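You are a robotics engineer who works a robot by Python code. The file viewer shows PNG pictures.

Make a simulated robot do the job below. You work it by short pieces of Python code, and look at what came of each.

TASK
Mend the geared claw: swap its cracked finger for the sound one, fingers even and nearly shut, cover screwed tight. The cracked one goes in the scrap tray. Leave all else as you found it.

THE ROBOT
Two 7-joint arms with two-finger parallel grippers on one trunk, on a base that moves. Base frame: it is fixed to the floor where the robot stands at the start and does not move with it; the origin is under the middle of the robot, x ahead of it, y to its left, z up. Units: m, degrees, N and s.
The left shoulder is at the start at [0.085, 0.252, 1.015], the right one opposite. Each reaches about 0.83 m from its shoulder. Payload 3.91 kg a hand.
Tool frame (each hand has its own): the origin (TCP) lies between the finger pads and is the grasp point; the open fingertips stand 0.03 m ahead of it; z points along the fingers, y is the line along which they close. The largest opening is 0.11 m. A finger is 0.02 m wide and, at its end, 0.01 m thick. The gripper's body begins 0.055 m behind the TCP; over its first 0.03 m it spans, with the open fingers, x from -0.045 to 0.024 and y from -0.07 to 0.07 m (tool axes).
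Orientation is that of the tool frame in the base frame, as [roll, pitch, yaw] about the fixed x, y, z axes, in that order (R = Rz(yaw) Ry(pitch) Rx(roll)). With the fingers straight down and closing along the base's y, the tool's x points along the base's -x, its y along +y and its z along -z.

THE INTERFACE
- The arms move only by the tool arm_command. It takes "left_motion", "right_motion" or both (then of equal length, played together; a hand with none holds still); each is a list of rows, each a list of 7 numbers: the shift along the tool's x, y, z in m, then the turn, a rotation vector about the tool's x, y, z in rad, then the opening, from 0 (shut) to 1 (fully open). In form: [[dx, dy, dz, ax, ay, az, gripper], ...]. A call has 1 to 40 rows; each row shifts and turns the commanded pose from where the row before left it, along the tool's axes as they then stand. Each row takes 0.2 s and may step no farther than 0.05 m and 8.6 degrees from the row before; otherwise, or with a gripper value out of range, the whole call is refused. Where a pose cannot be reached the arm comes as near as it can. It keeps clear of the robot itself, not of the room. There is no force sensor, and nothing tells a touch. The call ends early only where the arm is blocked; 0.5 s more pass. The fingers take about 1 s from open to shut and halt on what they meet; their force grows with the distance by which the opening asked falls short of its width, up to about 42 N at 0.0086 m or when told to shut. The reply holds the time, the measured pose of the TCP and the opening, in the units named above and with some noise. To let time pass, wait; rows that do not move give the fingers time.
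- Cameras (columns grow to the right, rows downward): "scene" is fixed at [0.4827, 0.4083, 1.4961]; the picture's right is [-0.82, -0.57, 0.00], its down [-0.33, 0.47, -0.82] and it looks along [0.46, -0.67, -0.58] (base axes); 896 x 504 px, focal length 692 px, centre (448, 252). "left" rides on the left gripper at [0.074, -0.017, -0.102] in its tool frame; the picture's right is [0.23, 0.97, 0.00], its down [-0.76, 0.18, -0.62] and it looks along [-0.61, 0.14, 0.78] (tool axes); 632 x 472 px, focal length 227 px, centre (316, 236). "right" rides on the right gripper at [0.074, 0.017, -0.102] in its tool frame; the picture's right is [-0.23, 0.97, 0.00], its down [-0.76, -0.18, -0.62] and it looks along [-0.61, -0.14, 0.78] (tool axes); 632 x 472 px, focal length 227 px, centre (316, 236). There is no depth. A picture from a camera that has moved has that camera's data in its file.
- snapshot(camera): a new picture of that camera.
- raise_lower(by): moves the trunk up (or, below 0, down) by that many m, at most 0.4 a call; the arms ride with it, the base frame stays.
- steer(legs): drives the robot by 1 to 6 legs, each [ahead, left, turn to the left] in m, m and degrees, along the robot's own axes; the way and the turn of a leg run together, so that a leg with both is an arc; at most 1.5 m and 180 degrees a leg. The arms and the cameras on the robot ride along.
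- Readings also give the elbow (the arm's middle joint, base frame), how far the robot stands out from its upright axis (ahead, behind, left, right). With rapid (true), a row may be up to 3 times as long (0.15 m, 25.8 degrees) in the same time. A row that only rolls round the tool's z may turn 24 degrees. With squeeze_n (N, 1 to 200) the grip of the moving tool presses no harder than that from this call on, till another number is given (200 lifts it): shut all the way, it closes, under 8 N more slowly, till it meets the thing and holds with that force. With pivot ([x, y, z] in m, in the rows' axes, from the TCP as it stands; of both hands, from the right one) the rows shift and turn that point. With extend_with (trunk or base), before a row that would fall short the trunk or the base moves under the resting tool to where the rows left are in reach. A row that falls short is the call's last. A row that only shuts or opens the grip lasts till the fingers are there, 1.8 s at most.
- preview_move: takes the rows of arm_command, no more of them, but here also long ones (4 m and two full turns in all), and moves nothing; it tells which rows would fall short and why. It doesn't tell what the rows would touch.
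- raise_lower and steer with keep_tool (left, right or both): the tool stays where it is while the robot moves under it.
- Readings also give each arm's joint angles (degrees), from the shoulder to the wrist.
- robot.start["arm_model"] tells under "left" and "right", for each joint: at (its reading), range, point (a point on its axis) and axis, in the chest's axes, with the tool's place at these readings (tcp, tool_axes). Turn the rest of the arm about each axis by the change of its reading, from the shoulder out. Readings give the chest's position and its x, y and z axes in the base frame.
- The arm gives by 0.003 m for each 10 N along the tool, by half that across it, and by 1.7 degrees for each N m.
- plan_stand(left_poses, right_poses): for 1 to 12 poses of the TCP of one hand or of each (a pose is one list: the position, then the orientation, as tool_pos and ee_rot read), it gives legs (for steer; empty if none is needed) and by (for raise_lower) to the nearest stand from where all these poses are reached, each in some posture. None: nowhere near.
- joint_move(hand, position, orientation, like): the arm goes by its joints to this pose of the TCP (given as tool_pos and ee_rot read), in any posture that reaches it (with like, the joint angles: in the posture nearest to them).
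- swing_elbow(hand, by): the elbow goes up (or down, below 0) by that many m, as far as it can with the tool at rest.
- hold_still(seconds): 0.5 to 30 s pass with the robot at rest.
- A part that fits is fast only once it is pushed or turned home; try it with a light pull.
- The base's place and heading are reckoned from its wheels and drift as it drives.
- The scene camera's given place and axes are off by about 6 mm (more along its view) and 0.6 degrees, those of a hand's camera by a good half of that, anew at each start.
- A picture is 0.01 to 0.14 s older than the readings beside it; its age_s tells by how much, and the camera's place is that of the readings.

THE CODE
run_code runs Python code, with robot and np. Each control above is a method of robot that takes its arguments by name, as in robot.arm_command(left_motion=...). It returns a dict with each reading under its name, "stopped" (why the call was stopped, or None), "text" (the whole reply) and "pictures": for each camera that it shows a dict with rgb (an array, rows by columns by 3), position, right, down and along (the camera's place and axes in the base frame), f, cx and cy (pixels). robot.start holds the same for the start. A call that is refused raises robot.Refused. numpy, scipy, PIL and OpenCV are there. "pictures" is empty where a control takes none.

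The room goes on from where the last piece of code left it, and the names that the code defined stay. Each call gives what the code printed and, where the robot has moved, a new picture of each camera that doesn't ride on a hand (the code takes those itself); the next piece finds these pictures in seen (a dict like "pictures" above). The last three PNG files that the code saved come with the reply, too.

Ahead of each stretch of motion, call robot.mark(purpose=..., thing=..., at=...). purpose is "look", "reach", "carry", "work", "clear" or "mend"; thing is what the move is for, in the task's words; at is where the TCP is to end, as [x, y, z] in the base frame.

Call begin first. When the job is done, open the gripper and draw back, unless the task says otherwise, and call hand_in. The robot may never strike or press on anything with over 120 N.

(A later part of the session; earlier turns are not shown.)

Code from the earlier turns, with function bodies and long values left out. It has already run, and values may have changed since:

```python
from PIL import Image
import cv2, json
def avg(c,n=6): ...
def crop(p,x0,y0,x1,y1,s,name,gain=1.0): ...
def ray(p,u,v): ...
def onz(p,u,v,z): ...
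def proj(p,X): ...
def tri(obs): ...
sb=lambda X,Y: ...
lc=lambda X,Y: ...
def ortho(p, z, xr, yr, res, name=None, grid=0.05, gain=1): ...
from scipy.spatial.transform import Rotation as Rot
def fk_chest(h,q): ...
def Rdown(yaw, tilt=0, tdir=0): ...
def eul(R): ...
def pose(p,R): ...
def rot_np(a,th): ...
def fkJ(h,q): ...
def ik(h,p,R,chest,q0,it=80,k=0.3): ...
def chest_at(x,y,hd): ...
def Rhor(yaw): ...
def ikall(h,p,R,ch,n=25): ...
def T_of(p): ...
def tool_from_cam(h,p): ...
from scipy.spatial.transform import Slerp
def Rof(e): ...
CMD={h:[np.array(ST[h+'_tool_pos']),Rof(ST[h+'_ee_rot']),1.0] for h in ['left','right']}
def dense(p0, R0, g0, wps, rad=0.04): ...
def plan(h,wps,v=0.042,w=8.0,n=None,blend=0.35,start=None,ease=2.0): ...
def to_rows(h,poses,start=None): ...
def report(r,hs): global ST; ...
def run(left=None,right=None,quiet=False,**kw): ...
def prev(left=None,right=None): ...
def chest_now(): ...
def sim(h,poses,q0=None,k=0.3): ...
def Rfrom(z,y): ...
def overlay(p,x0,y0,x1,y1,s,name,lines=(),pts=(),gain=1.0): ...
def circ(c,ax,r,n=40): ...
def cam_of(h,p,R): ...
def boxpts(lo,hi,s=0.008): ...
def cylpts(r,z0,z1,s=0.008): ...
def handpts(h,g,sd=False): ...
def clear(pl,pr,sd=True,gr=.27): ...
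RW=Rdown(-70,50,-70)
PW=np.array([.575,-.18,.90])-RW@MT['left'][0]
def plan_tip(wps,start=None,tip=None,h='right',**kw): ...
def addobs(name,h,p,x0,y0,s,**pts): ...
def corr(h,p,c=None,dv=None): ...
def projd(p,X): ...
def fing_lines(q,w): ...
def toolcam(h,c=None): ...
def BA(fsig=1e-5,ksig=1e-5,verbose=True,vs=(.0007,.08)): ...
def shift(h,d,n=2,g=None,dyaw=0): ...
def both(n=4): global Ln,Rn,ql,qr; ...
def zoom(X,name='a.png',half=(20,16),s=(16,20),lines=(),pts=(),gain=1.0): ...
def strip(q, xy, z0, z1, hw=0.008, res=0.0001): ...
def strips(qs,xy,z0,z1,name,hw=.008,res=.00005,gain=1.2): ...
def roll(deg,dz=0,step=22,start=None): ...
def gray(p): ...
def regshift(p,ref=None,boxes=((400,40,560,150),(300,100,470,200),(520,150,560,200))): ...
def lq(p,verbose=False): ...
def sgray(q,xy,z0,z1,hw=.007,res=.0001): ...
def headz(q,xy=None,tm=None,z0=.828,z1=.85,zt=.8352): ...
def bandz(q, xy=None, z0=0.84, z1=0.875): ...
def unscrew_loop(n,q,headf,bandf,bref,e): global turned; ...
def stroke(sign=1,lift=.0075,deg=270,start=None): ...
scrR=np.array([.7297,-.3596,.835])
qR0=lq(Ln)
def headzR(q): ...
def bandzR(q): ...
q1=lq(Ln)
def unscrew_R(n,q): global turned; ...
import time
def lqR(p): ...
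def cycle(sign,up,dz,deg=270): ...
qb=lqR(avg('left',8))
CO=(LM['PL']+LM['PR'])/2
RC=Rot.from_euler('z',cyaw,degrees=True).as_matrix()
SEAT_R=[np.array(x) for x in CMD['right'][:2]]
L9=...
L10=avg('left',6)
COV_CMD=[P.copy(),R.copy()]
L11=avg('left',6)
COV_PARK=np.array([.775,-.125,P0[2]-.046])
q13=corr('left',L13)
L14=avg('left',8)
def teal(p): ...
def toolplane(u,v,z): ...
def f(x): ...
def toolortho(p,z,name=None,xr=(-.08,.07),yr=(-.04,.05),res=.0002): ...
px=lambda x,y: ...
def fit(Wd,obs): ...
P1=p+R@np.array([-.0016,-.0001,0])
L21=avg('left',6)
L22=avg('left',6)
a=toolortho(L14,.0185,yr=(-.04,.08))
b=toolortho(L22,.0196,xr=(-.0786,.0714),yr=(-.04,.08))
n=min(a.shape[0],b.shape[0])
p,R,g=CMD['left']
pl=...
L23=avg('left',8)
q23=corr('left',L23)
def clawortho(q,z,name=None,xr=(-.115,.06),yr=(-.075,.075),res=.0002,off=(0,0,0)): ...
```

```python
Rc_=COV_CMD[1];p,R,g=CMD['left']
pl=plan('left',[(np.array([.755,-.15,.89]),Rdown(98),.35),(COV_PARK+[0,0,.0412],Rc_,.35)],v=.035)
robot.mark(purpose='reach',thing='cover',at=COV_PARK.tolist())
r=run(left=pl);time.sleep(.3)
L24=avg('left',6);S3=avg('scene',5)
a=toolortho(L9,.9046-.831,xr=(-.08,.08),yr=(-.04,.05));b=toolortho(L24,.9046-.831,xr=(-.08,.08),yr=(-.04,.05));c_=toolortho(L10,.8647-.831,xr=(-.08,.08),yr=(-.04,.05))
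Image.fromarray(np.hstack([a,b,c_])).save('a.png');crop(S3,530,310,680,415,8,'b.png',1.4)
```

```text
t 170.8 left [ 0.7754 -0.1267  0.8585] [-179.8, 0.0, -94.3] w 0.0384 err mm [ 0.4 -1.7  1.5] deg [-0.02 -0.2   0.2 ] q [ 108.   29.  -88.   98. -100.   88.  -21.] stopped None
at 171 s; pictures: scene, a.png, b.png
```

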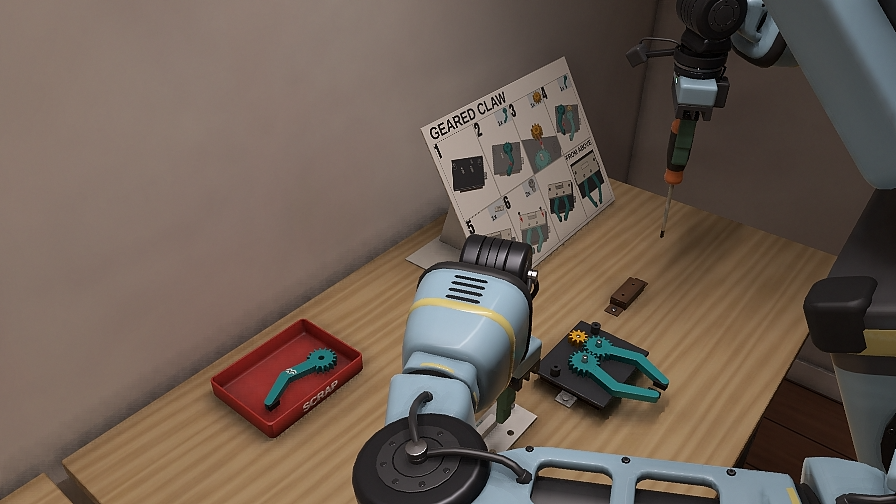

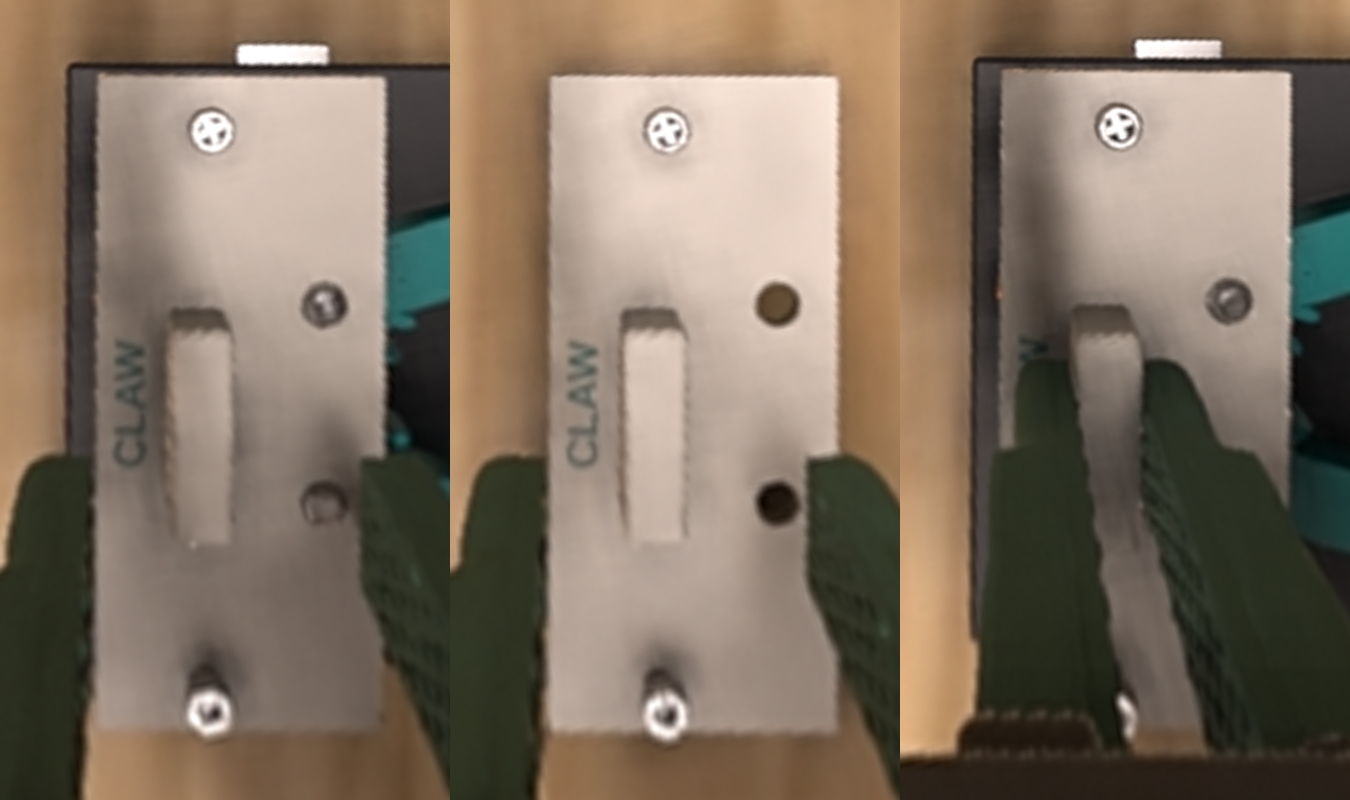

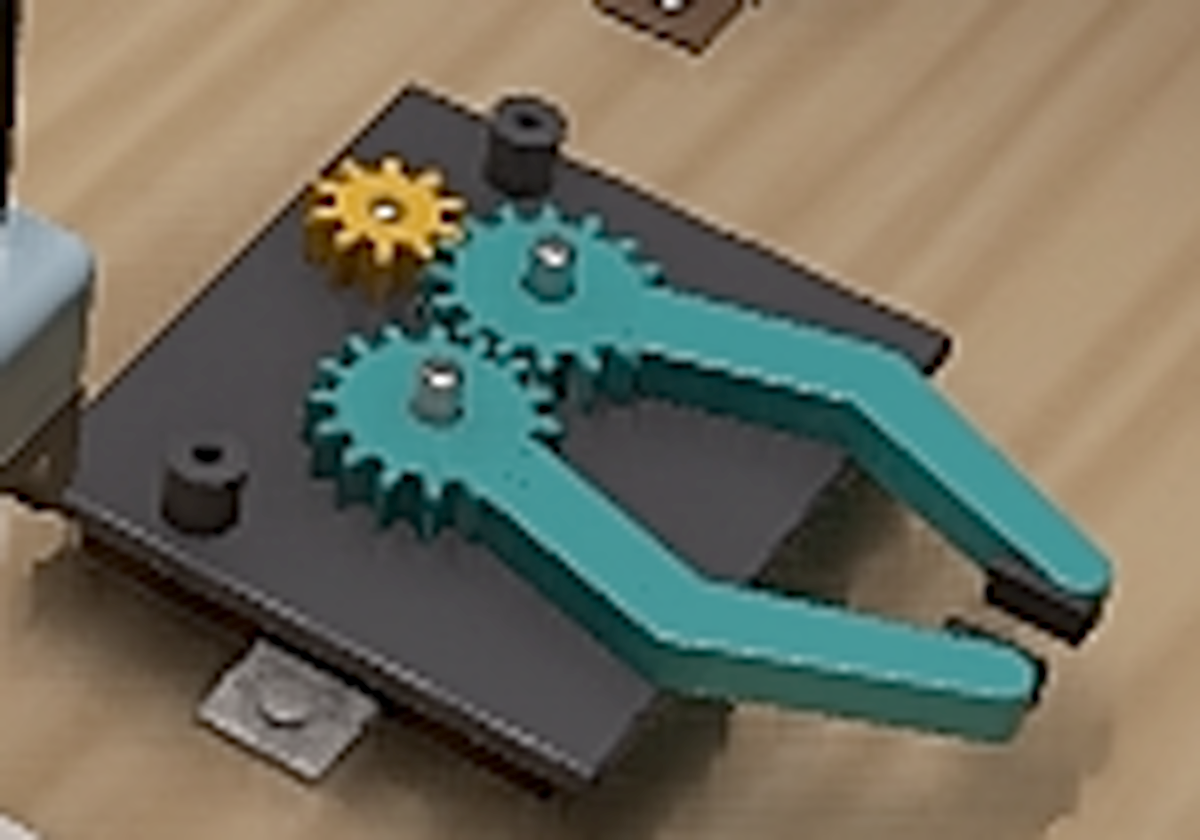

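```python
P=COV_PARK+np.array([0,.0006,0.0003])
pl=plan('left',[(P,Rc_,.27)],v=.02);pl+=[(P,Rc_,0.)]
r=run(left=pl)
if .009<r['left_gripper_width']<.014:
    P0=COV_CMD[0]
    pl=[(P+[0,0,.003],Rc_,0.),(P+[0,0,.009],Rc_,0.)];pl+=plan('left',[(np.array([.771,-.145,P0[2]+.028]),Rc_),(P0+[0,.0,.028],Rc_),(P0+[0,0,.010],Rc_)],start=pl[-1],v=.022,blend=.45)
    print([x[0].round(3).tolist() for x in pl])
    robot.mark(purpose='carry',thing='cover',at=P0.tolist())
    r=run(left=pl);time.sleep(.4)
    L25=avg('left',8);q25=corr('left',L25);print(q25['tool'][0]);crop(L25,240,40,500,300,4,'a.png')
    ims=[toolortho(p,.0337,xr=(-.02,.08),yr=(-.04,.05)) for p in (L10,L11,L25)]
    Image.fromarray(np.hstack(ims)).save('b.png')
```

```text
t 172.9 left [ 0.7755 -0.127   0.818 ] [-179.9, 0.0, -94.4] w 0.0108 err mm [ 0.5 -2.6  1.9] deg [-0.01 -0.1   0.1 ] q [ 104.   28.  -91.   96. -103.   84.  -22.] stopped None
[[0.775, -0.124, 0.819], [0.775, -0.124, 0.825], [0.775, -0.126, 0.83], [0.774, -0.131, 0.845], [0.773, -0.137, 0.864], [0.771, -0.146, 0.879], [0.768, -0.161, 0.888], [0.764, -0.179, 0.89], [0.76, -0.2, 0.89], [0.755, -0.22, 0.89], [0.751, -0.24, 0.89], [0.747, -0.26, 0.89], [0.743, -0.28, 0.89], [0.739, -0.3, 0.889], [0.738, -0.303, 0.877], [0.738, -0.303, 0.872]]
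t 176.6 left [ 0.7371 -0.3053  0.875 ] [-179.9, 0.0, -94.4] w 0.0108 err mm [-0.8 -2.3  3.2] deg [-0.01 -0.1   0.1 ] q [ 109.    1.  -88.   81. -100.   90.  -10.] stopped None
[ 0.7383 -0.3064  0.8735]
at 177 s; pictures: scene, a.png, b.png
```

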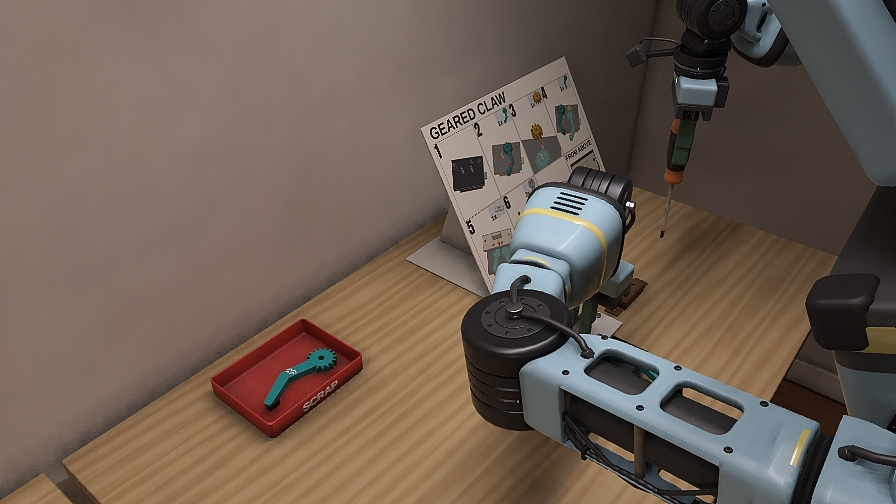

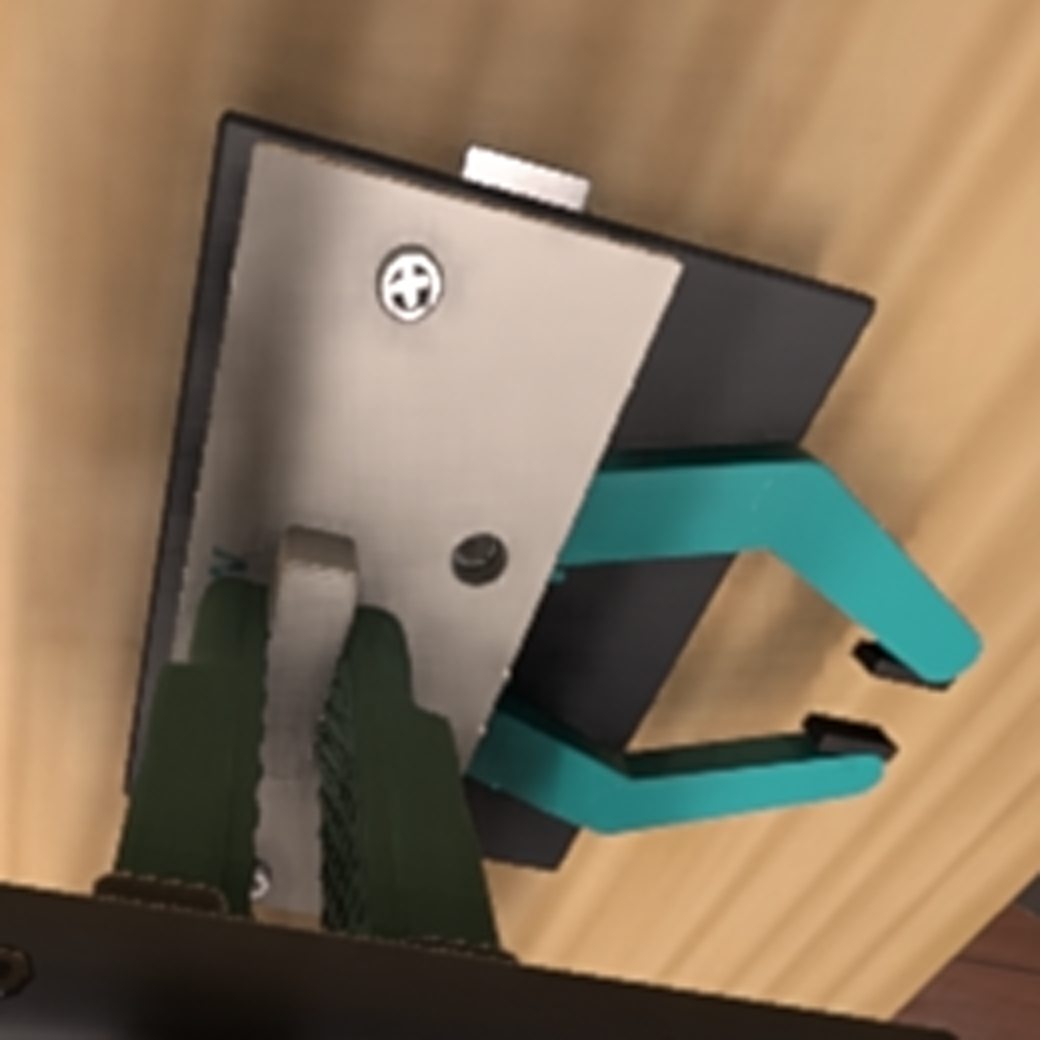

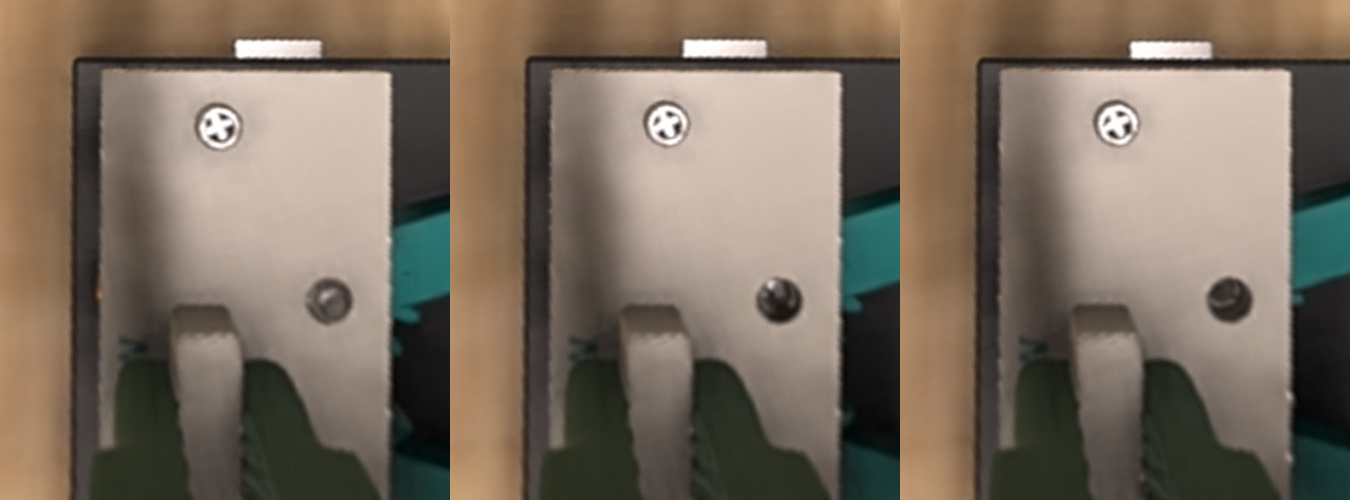

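```python
px2=lambda x,y:(240+x/4,40+y/4)
B={'b1':(.8095,(218,109),(225,112)),'b2':(.8095,(907,309),(877,300)),'b3':(.8095,(566,897),(557,870)),'t1':(.783,(477,143),(470,145)),'t2':(.783,(606,182),(590,180)),'e':(.8225,(787,570),(762,548))}
W10={k:toolplane(*px2(*v[1]),.8647-v[0]) for k,v in B.items()}
x,e=fit(W10,{k:px2(*v[2]) for k,v in B.items()});print(x[:3]*1000,np.degrees(x[3]),e)
# photometric check on the base plane
def ecc_plane(pa,za,pb,zb,mask):
    a=cv2.cvtColor(toolortho(pa,za,xr=(-.08,.08),yr=(-.05,.09)),cv2.COLOR_RGB2GRAY).astype(np.float32);b=cv2.cvtColor(toolortho(pb,zb,xr=(-.08,.08),yr=(-.05,.09)),cv2.COLOR_RGB2GRAY).astype(np.float32)
    return a,b
a=toolortho(L10,.8647-.8095,xr=(-.08,.08),yr=(-.05,.09));b=toolortho(L25,.8647-.8095+x[2],xr=(-.08,.08),yr=(-.05,.09))
ga=cv2.cvtColor(a,cv2.COLOR_RGB2GRAY);gb=cv2.cvtColor(b,cv2.COLOR_RGB2GRAY)
Image.fromarray(cv2.resize(np.dstack([ga,gb,gb]),None,fx=1.5,fy=1.5)).save('a.png')
```

```text
[-0.5807  0.4198 10.314 ] -0.01256598943697777 0.5730087928775447
at 177 s; pictures: a.png
```

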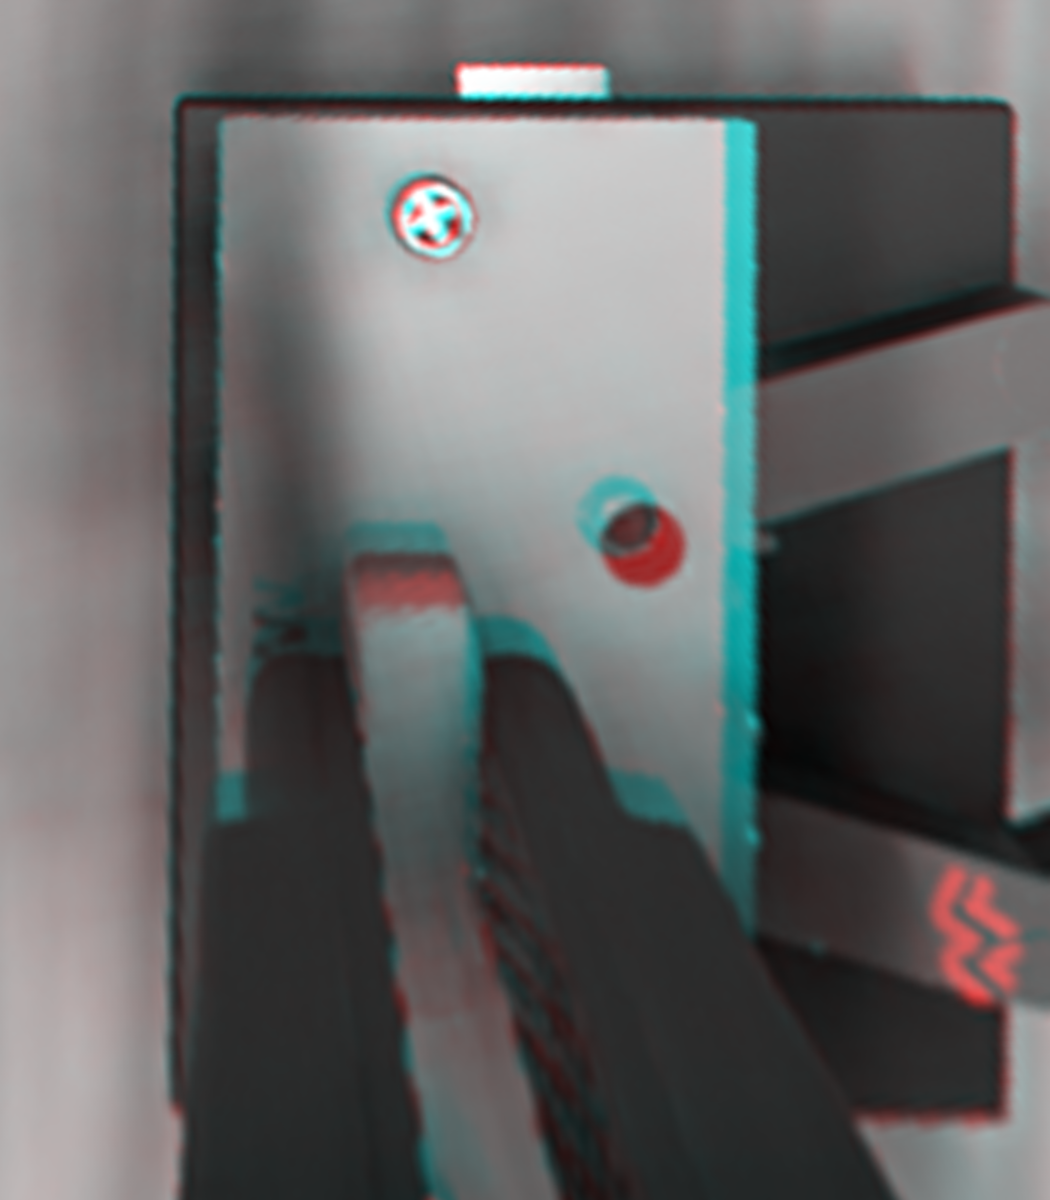

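```python
p,R,g=CMD['left'];P1=p+R@np.array([-.0006,.0004,0])
r=run(left=[(P1+[0,0,-z],R,0.) for z in (.0015,.0035,.0055,.0075,.0095,.0112)]);time.sleep(.4)
L26=avg('left',8);crop(L26,240,40,500,300,4,'a.png')
a=toolortho(L10,.8647-.8095,xr=(-.08,.08),yr=(-.05,.09));b=toolortho(L26,.8647-.8095,xr=(-.08,.08),yr=(-.05,.09))
ga=cv2.cvtColor(a,cv2.COLOR_RGB2GRAY);gb=cv2.cvtColor(b,cv2.COLOR_RGB2GRAY)
Image.fromarray(cv2.resize(np.dstack([ga,gb,gb]),None,fx=1.5,fy=1.5)).save('b.png')
```

```text
t 178.0 left [ 0.7374 -0.3051  0.8634] [-179.9, -0.1, -94.4] w 0.0108 err mm [-0.1 -2.7  2.8] deg [-0.11 -0.09  0.1 ] q [ 108.    1.  -89.   81. -100.   89.  -10.] stopped None
at 178 s; pictures: scene, a.png, b.png
```

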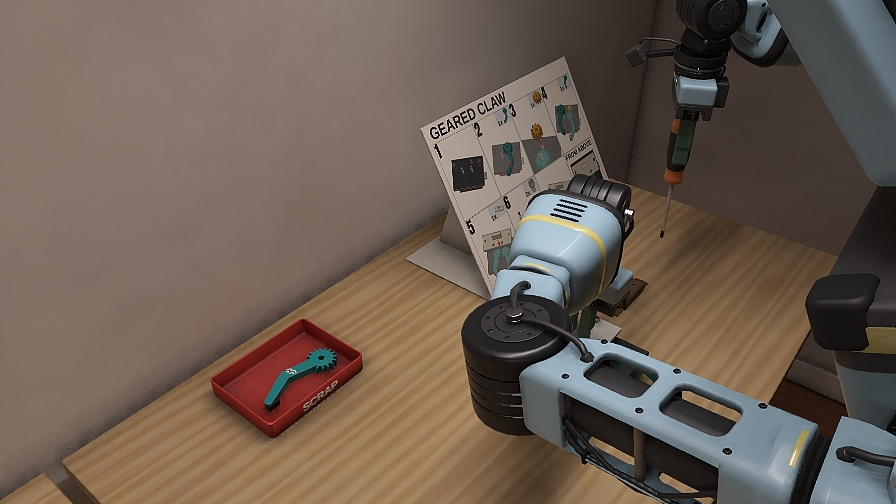

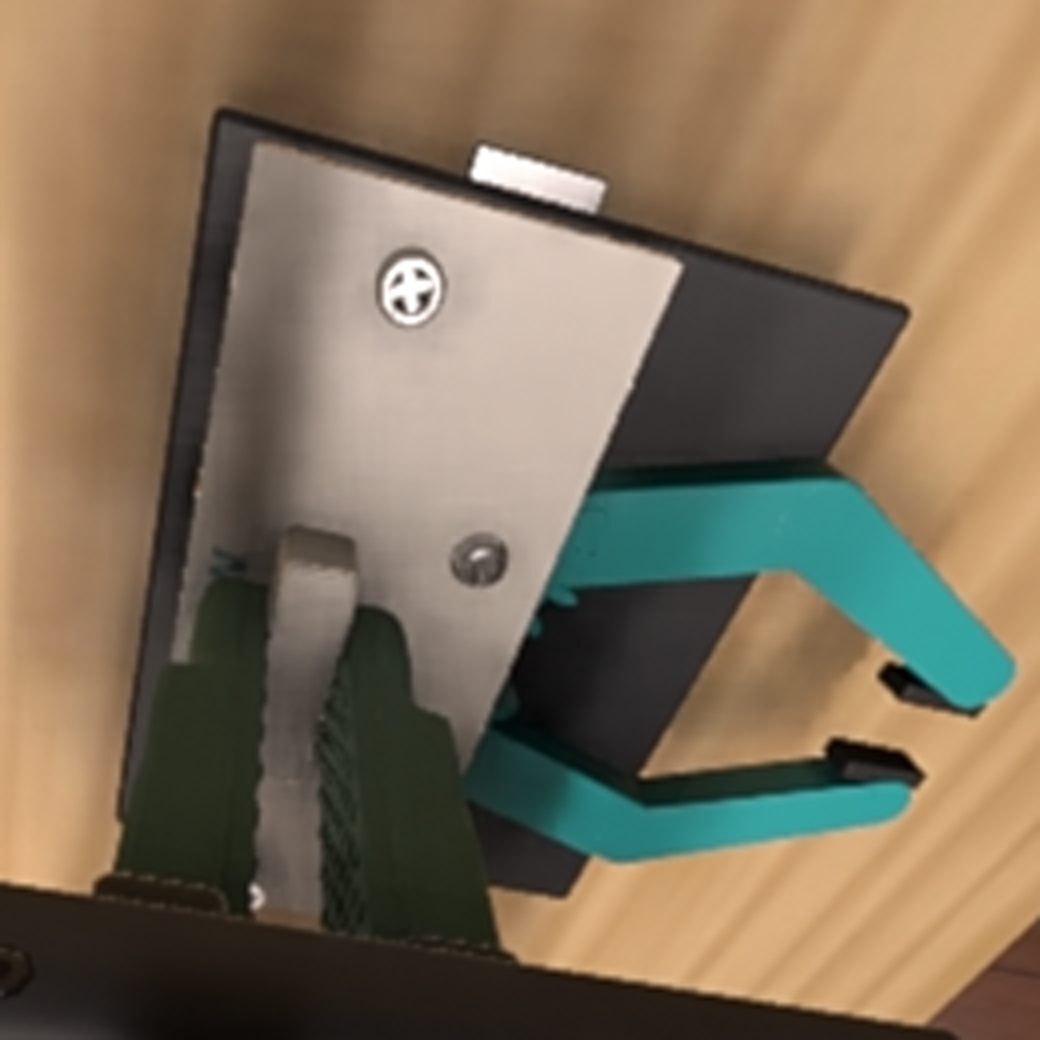

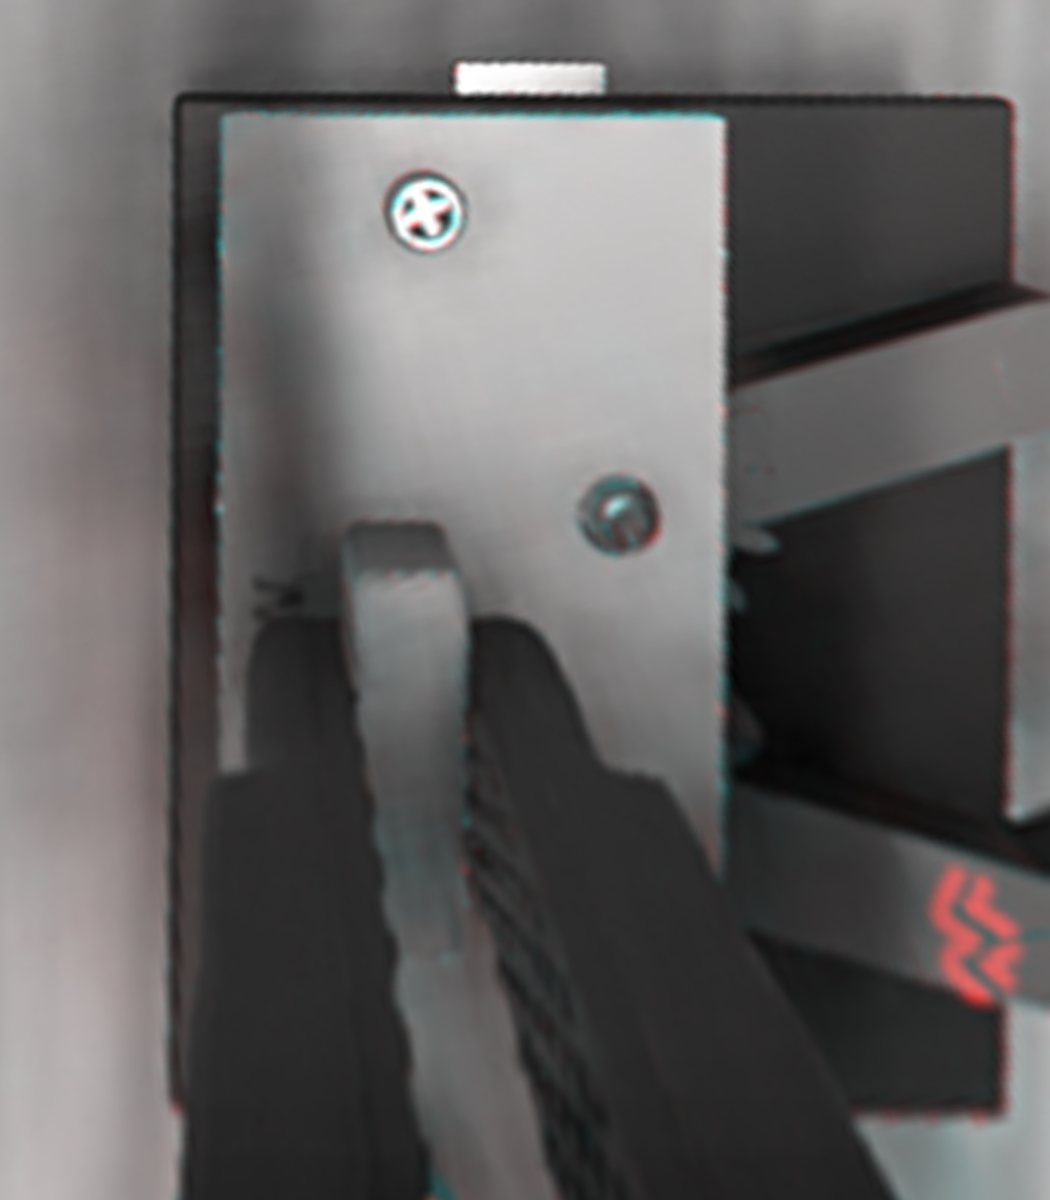

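```python
p,R,g=CMD['left'];sl=Slerp([0,1],Rot.from_matrix([RW,R]))
pl=[(p+[0,0,.001],R,.2),(p+[0,0,.001],R,.3)]
pl+=plan('left',[(p+[0,0,.045],R,.35),([.715,-.298,.94],sl(.78).as_matrix(),.5),([.668,-.29,.945],sl(.35).as_matrix(),.8),(PW+[0,.0005,0],RW,1.0)],start=pl[-1])
tgt=SEAT_R[0]+[0,0,.0125]
pr=plan('right',[(tgt+[0,-.008,.028],SEAT_R[1]),(tgt,SEAT_R[1])],v=.028)
pr=[tuple(CMD['right'])]*(len(pl)-len(pr))+pr
c=clear(pl,pr);print(c,[round(float((handpts('left',g)@R.T+p)[:,2].min()),3) for p,R,g in pl])
r=prev(left=pl,right=pr)
if 'every row' in r['text'] and min(c)>25:
    robot.mark(purpose='reach',thing='right cover screw',at=tgt.tolist())
    r=run(left=pl,right=pr);time.sleep(.4)
    both(6);zoom(scrR+[0,0,.004],half=(16,16),s=(20,20))
    print(regshift(Ln));qa=lqR(Ln);print(headzR(qa),bandzR(qa))
    strips([qR0,qb,qa],scrR,.826,.862,'b.png',hw=.008);crop(Ln,0,0,632,400,2,'c.png')
```

```text
[126, 126, 126, 112, 103, 95, 96, 107, 123, 141, 146, 155, 165, 169, 174, 174, 166, 151, 135, 126, 119, 106, 76, 66, 62] [0.832, 0.832, 0.842, 0.871, 0.881, 0.887, 0.893, 0.897, 0.899, 0.899, 0.898, 0.898, 0.897, 0.897, 0.897, 0.896, 0.894, 0.891, 0.887, 0.882, 0.877, 0.872, 0.868, 0.865, 0.864]
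25 rows: every row is in reach
t 183.9 left [ 0.6345 -0.2938  0.894 ] [-179.8, 50.0, 110.4] w 0.1096 err mm [ 0.2 -2.   3. ] deg [-0.04  0.12  0.25] q [ 121.   21. -115.  130. -155.   43. -104.] stopped None
t 183.9 right [ 0.73   -0.3576  1.0187] [179.8, -0.2, 53.8] w 0.029 err mm [ 0.4  0.3 -0.7] deg [ 0.04 -0.28 -0.2 ] q [ 128.   33.  -88.  106.  100.  -95. -164.] stopped None
tip by right cam pose [ 0.728  -0.3569  0.8449]
crop 357 178 scale 20
crop 300 127 scale 20
(array([[ 1.    , -0.0084,  1.7432],
       [ 0.0084,  1.    , -2.3958]], dtype=float32), 0.8567975080917289)
(np.float64(2.9), np.float64(-0.5), 0.89) (857.4, -0.8)
at 184 s; pictures: scene, a.png, b.png, c.png
```

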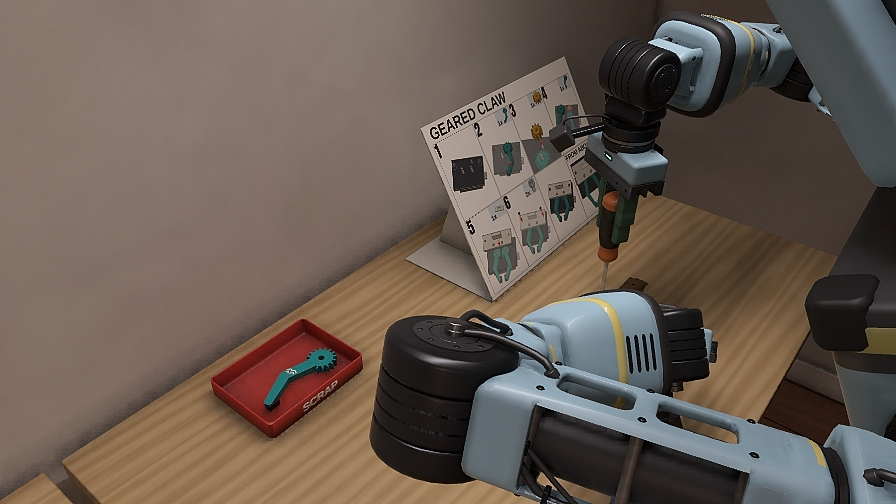

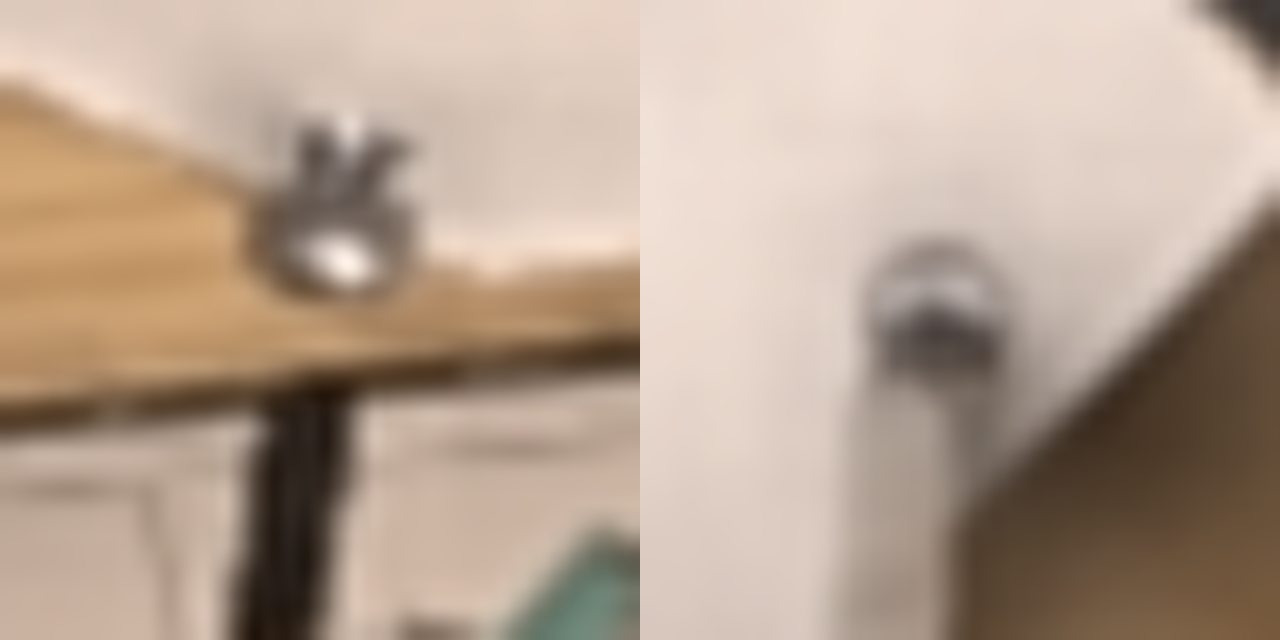

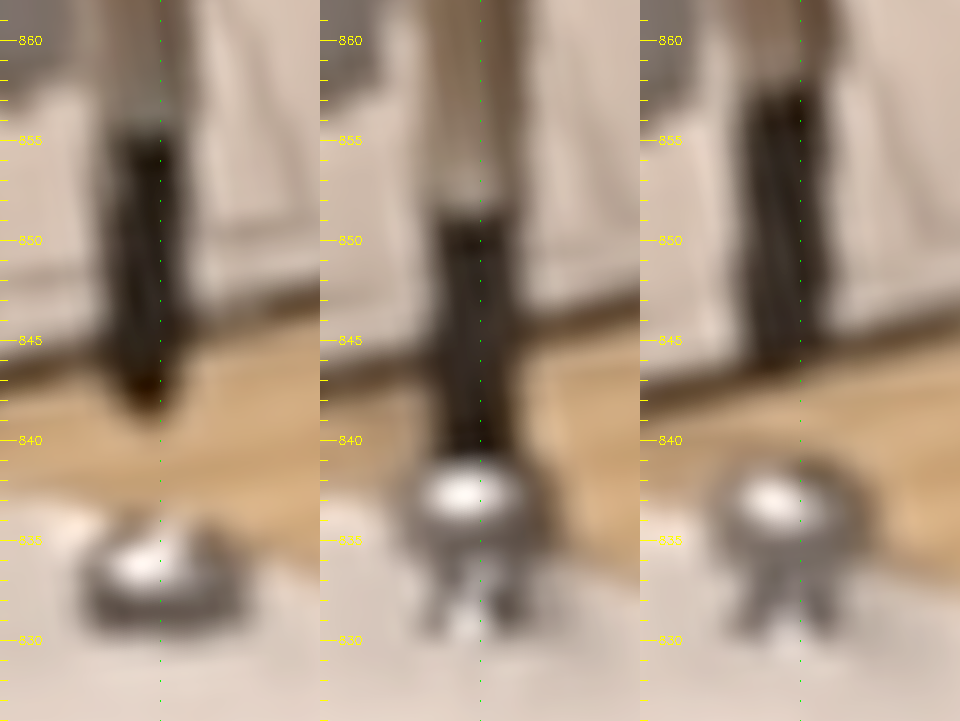

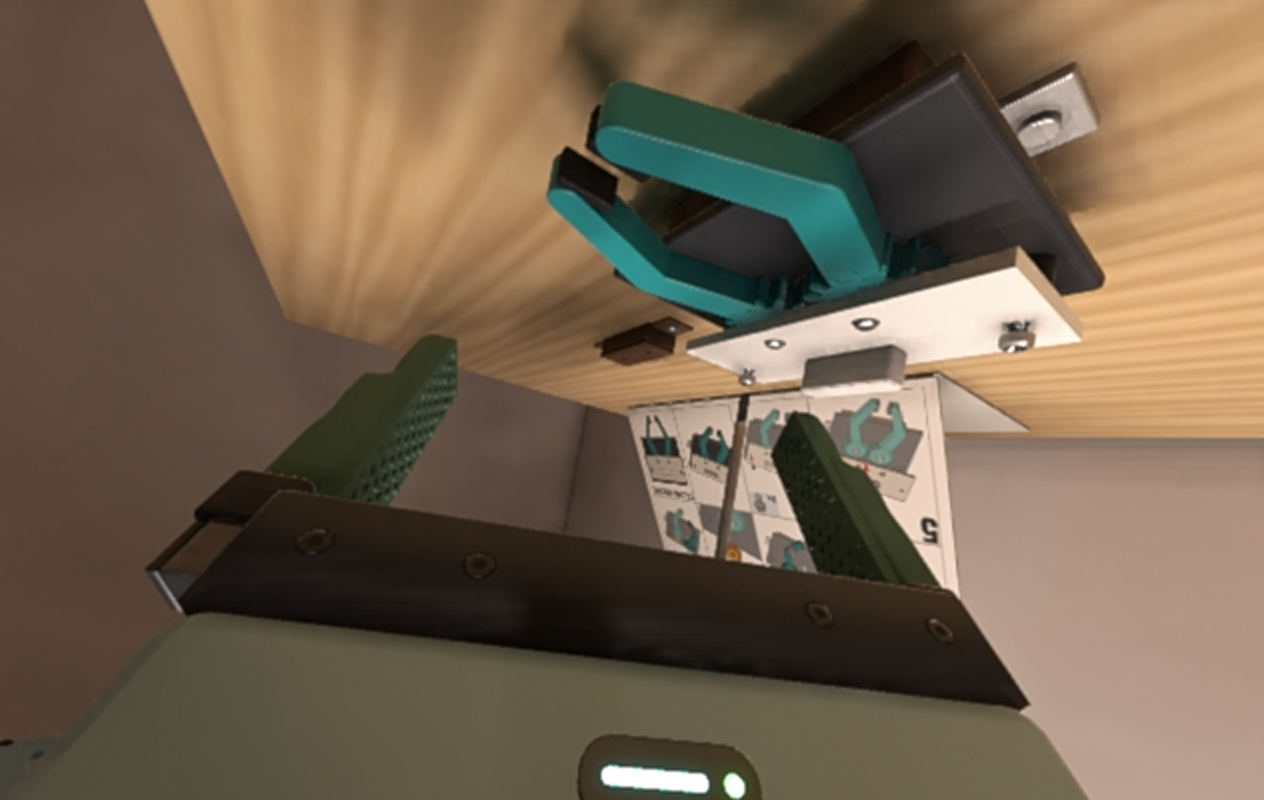

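```python
p,R,g=CMD['right'];P1=p+[.0011,-.0014,0]
robot.mark(purpose='work',thing='right cover screw (tighten)',at=(P1-[0,0,.01]).tolist())
r=run(right=[(P1-[0,0,z],R,g) for z in (.002,.006,.0098)]);time.sleep(.3)
both(4);zoom(scrR+[0,0,.004],half=(16,16),s=(20,20));qs0=lqR(Ln);print(headzR(qs0),bandzR(qs0))
b=bandzR(qs0)[0];qs=[qa,qs0]
if b<851.8:
    r=run(right=roll(-324,step=23.2));time.sleep(.3)
    q=lqR(avg('left',4));qs.append(q);print(headzR(q),bandzR(q))
strips(qs,scrR,.826,.862,'b.png',hw=.008)
```

```text
t 184.9 right [ 0.7294 -0.359   1.0117] [179.7, -0.2, 53.8] w 0.029 err mm [-1.3  0.3  2.1] deg [-0.02 -0.36 -0.2 ] q [ 128.   33.  -88.  106.  100.  -94. -164.] stopped None
tip by right cam pose [ 0.7306 -0.3596  0.8389]
crop 357 178 scale 20
crop 297 129 scale 20
(np.float64(2.7), np.float64(-0.6), 0.87) (850.7, -0.75)
t 188.3 right [ 0.7308 -0.3586  1.0109] [-179.8, 0.1, 89.9] w 0.029 err mm [0.1 0.7 1.3] deg [-0.1  0.2 -0.1] q [ 148.   30. -113.  106.  113.  -77.  154.] stopped None
(np.float64(2.0), np.float64(-0.7), 0.88) (849.7, -0.55)
at 188 s; pictures: scene, a.png, b.png
```

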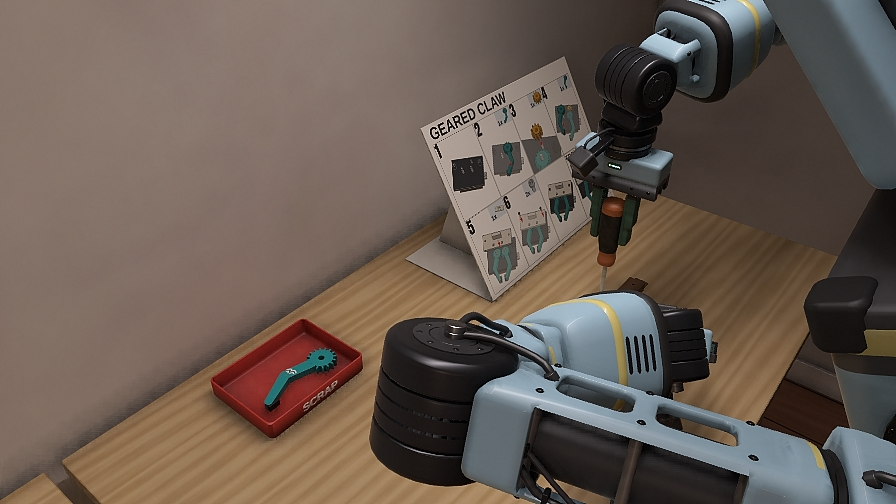

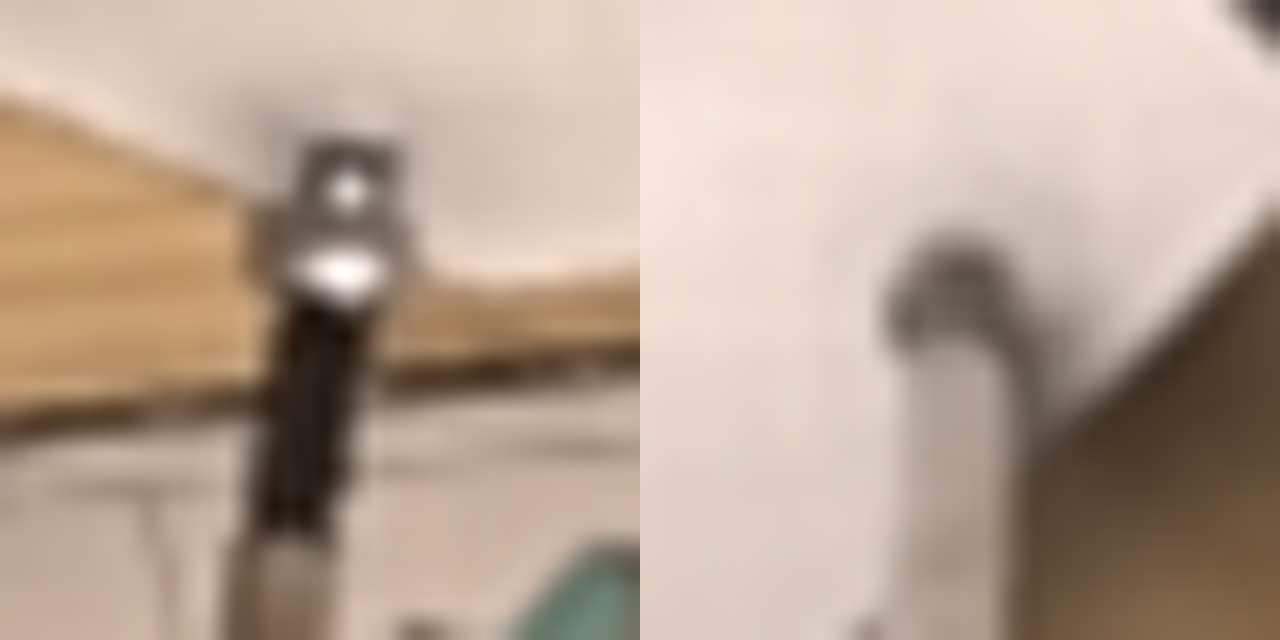

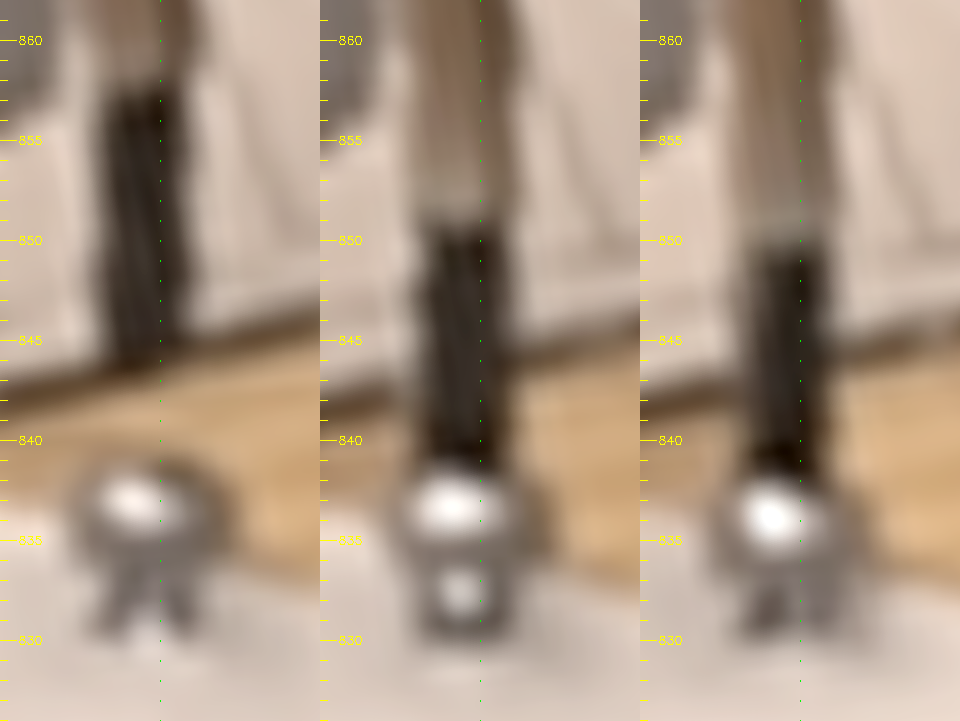

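```python
def cyc(up,dz,back,fwd):
    p,R,g=CMD['right'];a=[(p+[0,0,up*.55],R,g),(p+[0,0,up],R,g)]
    a+=roll(back,step=22.6,start=a[-1]);p1,R1,g=a[-1]
    a+=[(p+[0,0,up*.4+dz*.6],R1,g),(p+[0,0,dz],R1,g)]
    return a+roll(-fwd,step=22.6,start=a[-1])
def yawerr(r):
    R=Rof(r['right_ee_rot']);return round(float(np.degrees(Rot.from_matrix(R@CMD['right'][1].T).as_rotvec()[2])),2)
qs=[q];h0=headzR(q)[0]
for k,(up,dz,fwd) in enumerate([(.008,-.002,250),(.009,-.00055,270),(.009,-.00055,270),(.009,-.00055,270)]):
    r=run(right=cyc(up,dz,270,fwd),quiet=True);time.sleep(.2)
    q=lqR(avg('left',3));qs.append(q);hz=headzR(q)
    print(k,list(map(float,hz)),bandzR(q),r['right_tool_pos'],CMD['right'][0],yawerr(r),np.round(r['right_joint angles']),r['stopped'])
    if r['stopped'] or abs(hz[0]-(h0-.54*(k+1)))>.7: break
strips(qs+[q1],scrR,.826,.862,'b.png',hw=.006)
```

```text
0 [1.7, -0.7, 0.92] (848.9, -0.4) [0.73, -0.3595, 1.009] [ 0.7307 -0.3593  1.0076] -0.4 [ 145.   31. -110.  106.  111.  -79.  135.] None
1 [1.0, -0.8, 0.94] (848.1, -0.45) [0.7301, -0.3594, 1.0083] [ 0.7307 -0.3593  1.007 ] -0.2 [ 142.   32. -107.  106.  109.  -81.  136.] None
2 [0.5, -0.8, 0.96] (847.5, -0.3) [0.7311, -0.3591, 1.0073] [ 0.7307 -0.3593  1.0065] -0.6 [ 141.   32. -105.  106.  108.  -83.  137.] None
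3 [-0.2, -0.7, 0.97] (846.9, -0.5) [0.7316, -0.3593, 1.0068] [ 0.7307 -0.3593  1.0059] -0.2 [ 140.   32. -102.  106.  107.  -85.  137.] None
at 213 s; pictures: scene, b.png
```

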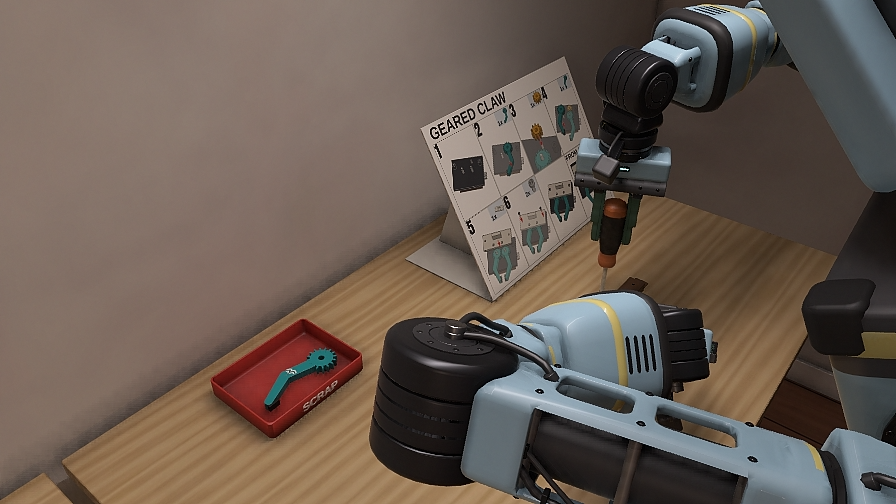

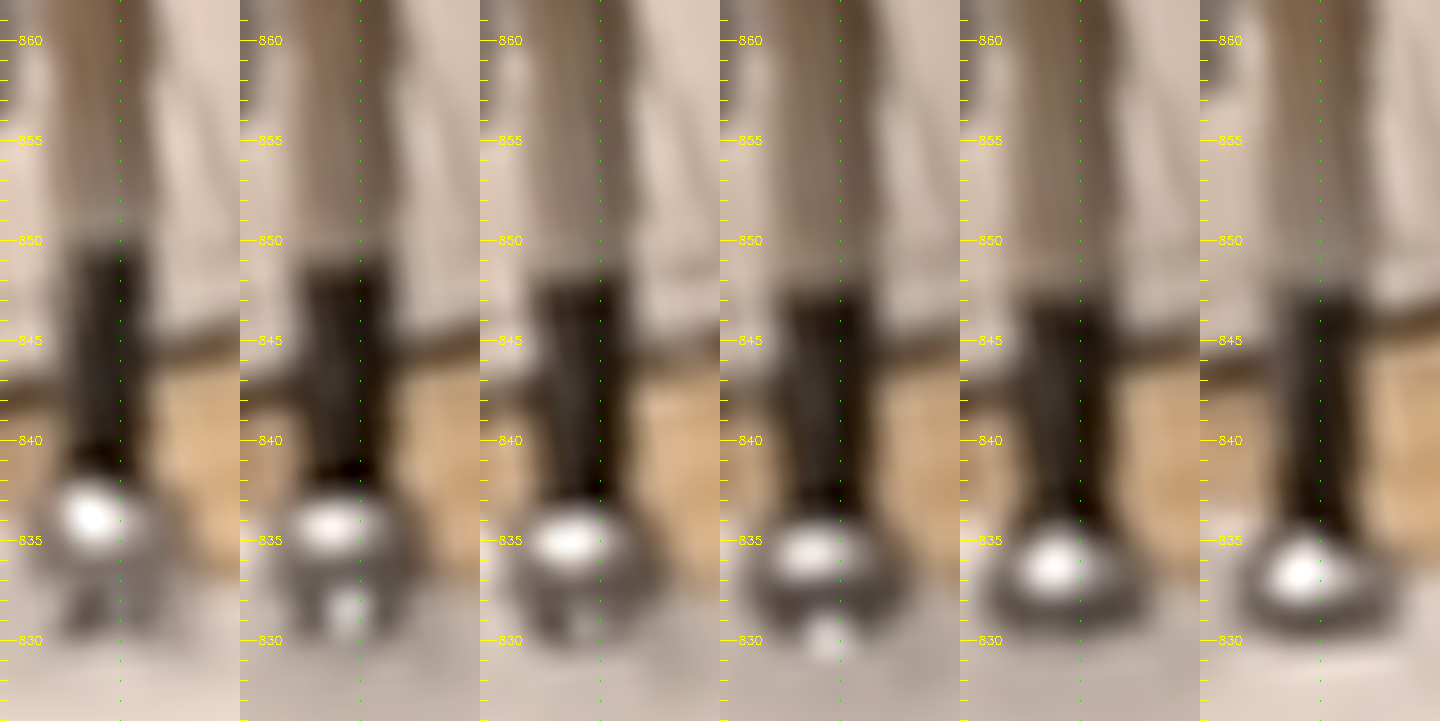

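```python
r=run(right=cyc(.009,-.001,270,270),quiet=True);time.sleep(.2)
q=lqR(avg('left',3));qs=[qs[-1],q];print(list(map(float,headzR(q))),bandzR(q),r['right_tool_pos'],CMD['right'][0],yawerr(r))
Rref=avg('right',4)
def handle_change(p):
    a=Rref['rgb'][165:285,270:345].astype(np.float32);b=p['rgb'][165:285,270:345].astype(np.float32)
    m=lambda x:((x[...,0]+5)/(x[...,2]+x[...,1]+10)>1.15)
    return int((m(a)^m(b)).sum())
r=run(right=cyc(.0095,-.002,270,45),quiet=True);time.sleep(.2);tot=45
def state(r):
    q=lqR(avg('left',2));print(tot,'yawerr',yawerr(r),'z err',round((r['right_tool_pos'][2]-CMD['right'][0][2])*1000,1),list(map(float,headzR(q))),bandzR(q),'w',r['right_gripper_width'],'hc',handle_change(avg('right',2)),r['stopped']);return q
q=state(r);qs.append(q)
while tot<260 and yawerr(r)<.35 and not r['stopped']:
    r=run(right=roll(-22.5),quiet=True);time.sleep(.2);tot+=22.5
    bprev=bandzR(q)[0];q=state(r)
    if bandzR(q)[0]>bprev+.5: break
qs.append(q);strips(qs+[q1],scrR,.826,.862,'b.png',hw=.006)
```

```text
[-0.9, -0.8, 0.97] (846.1, -0.85) [0.7305, -0.3592, 1.0076] [ 0.7307 -0.3593  1.0049] -0.2
45 yawerr 0.4 z err 4.5 [-0.8, -0.9, 0.95] (846.1, -1.05) w 0.029 hc 750 None
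at 223 s; pictures: scene, b.png
```

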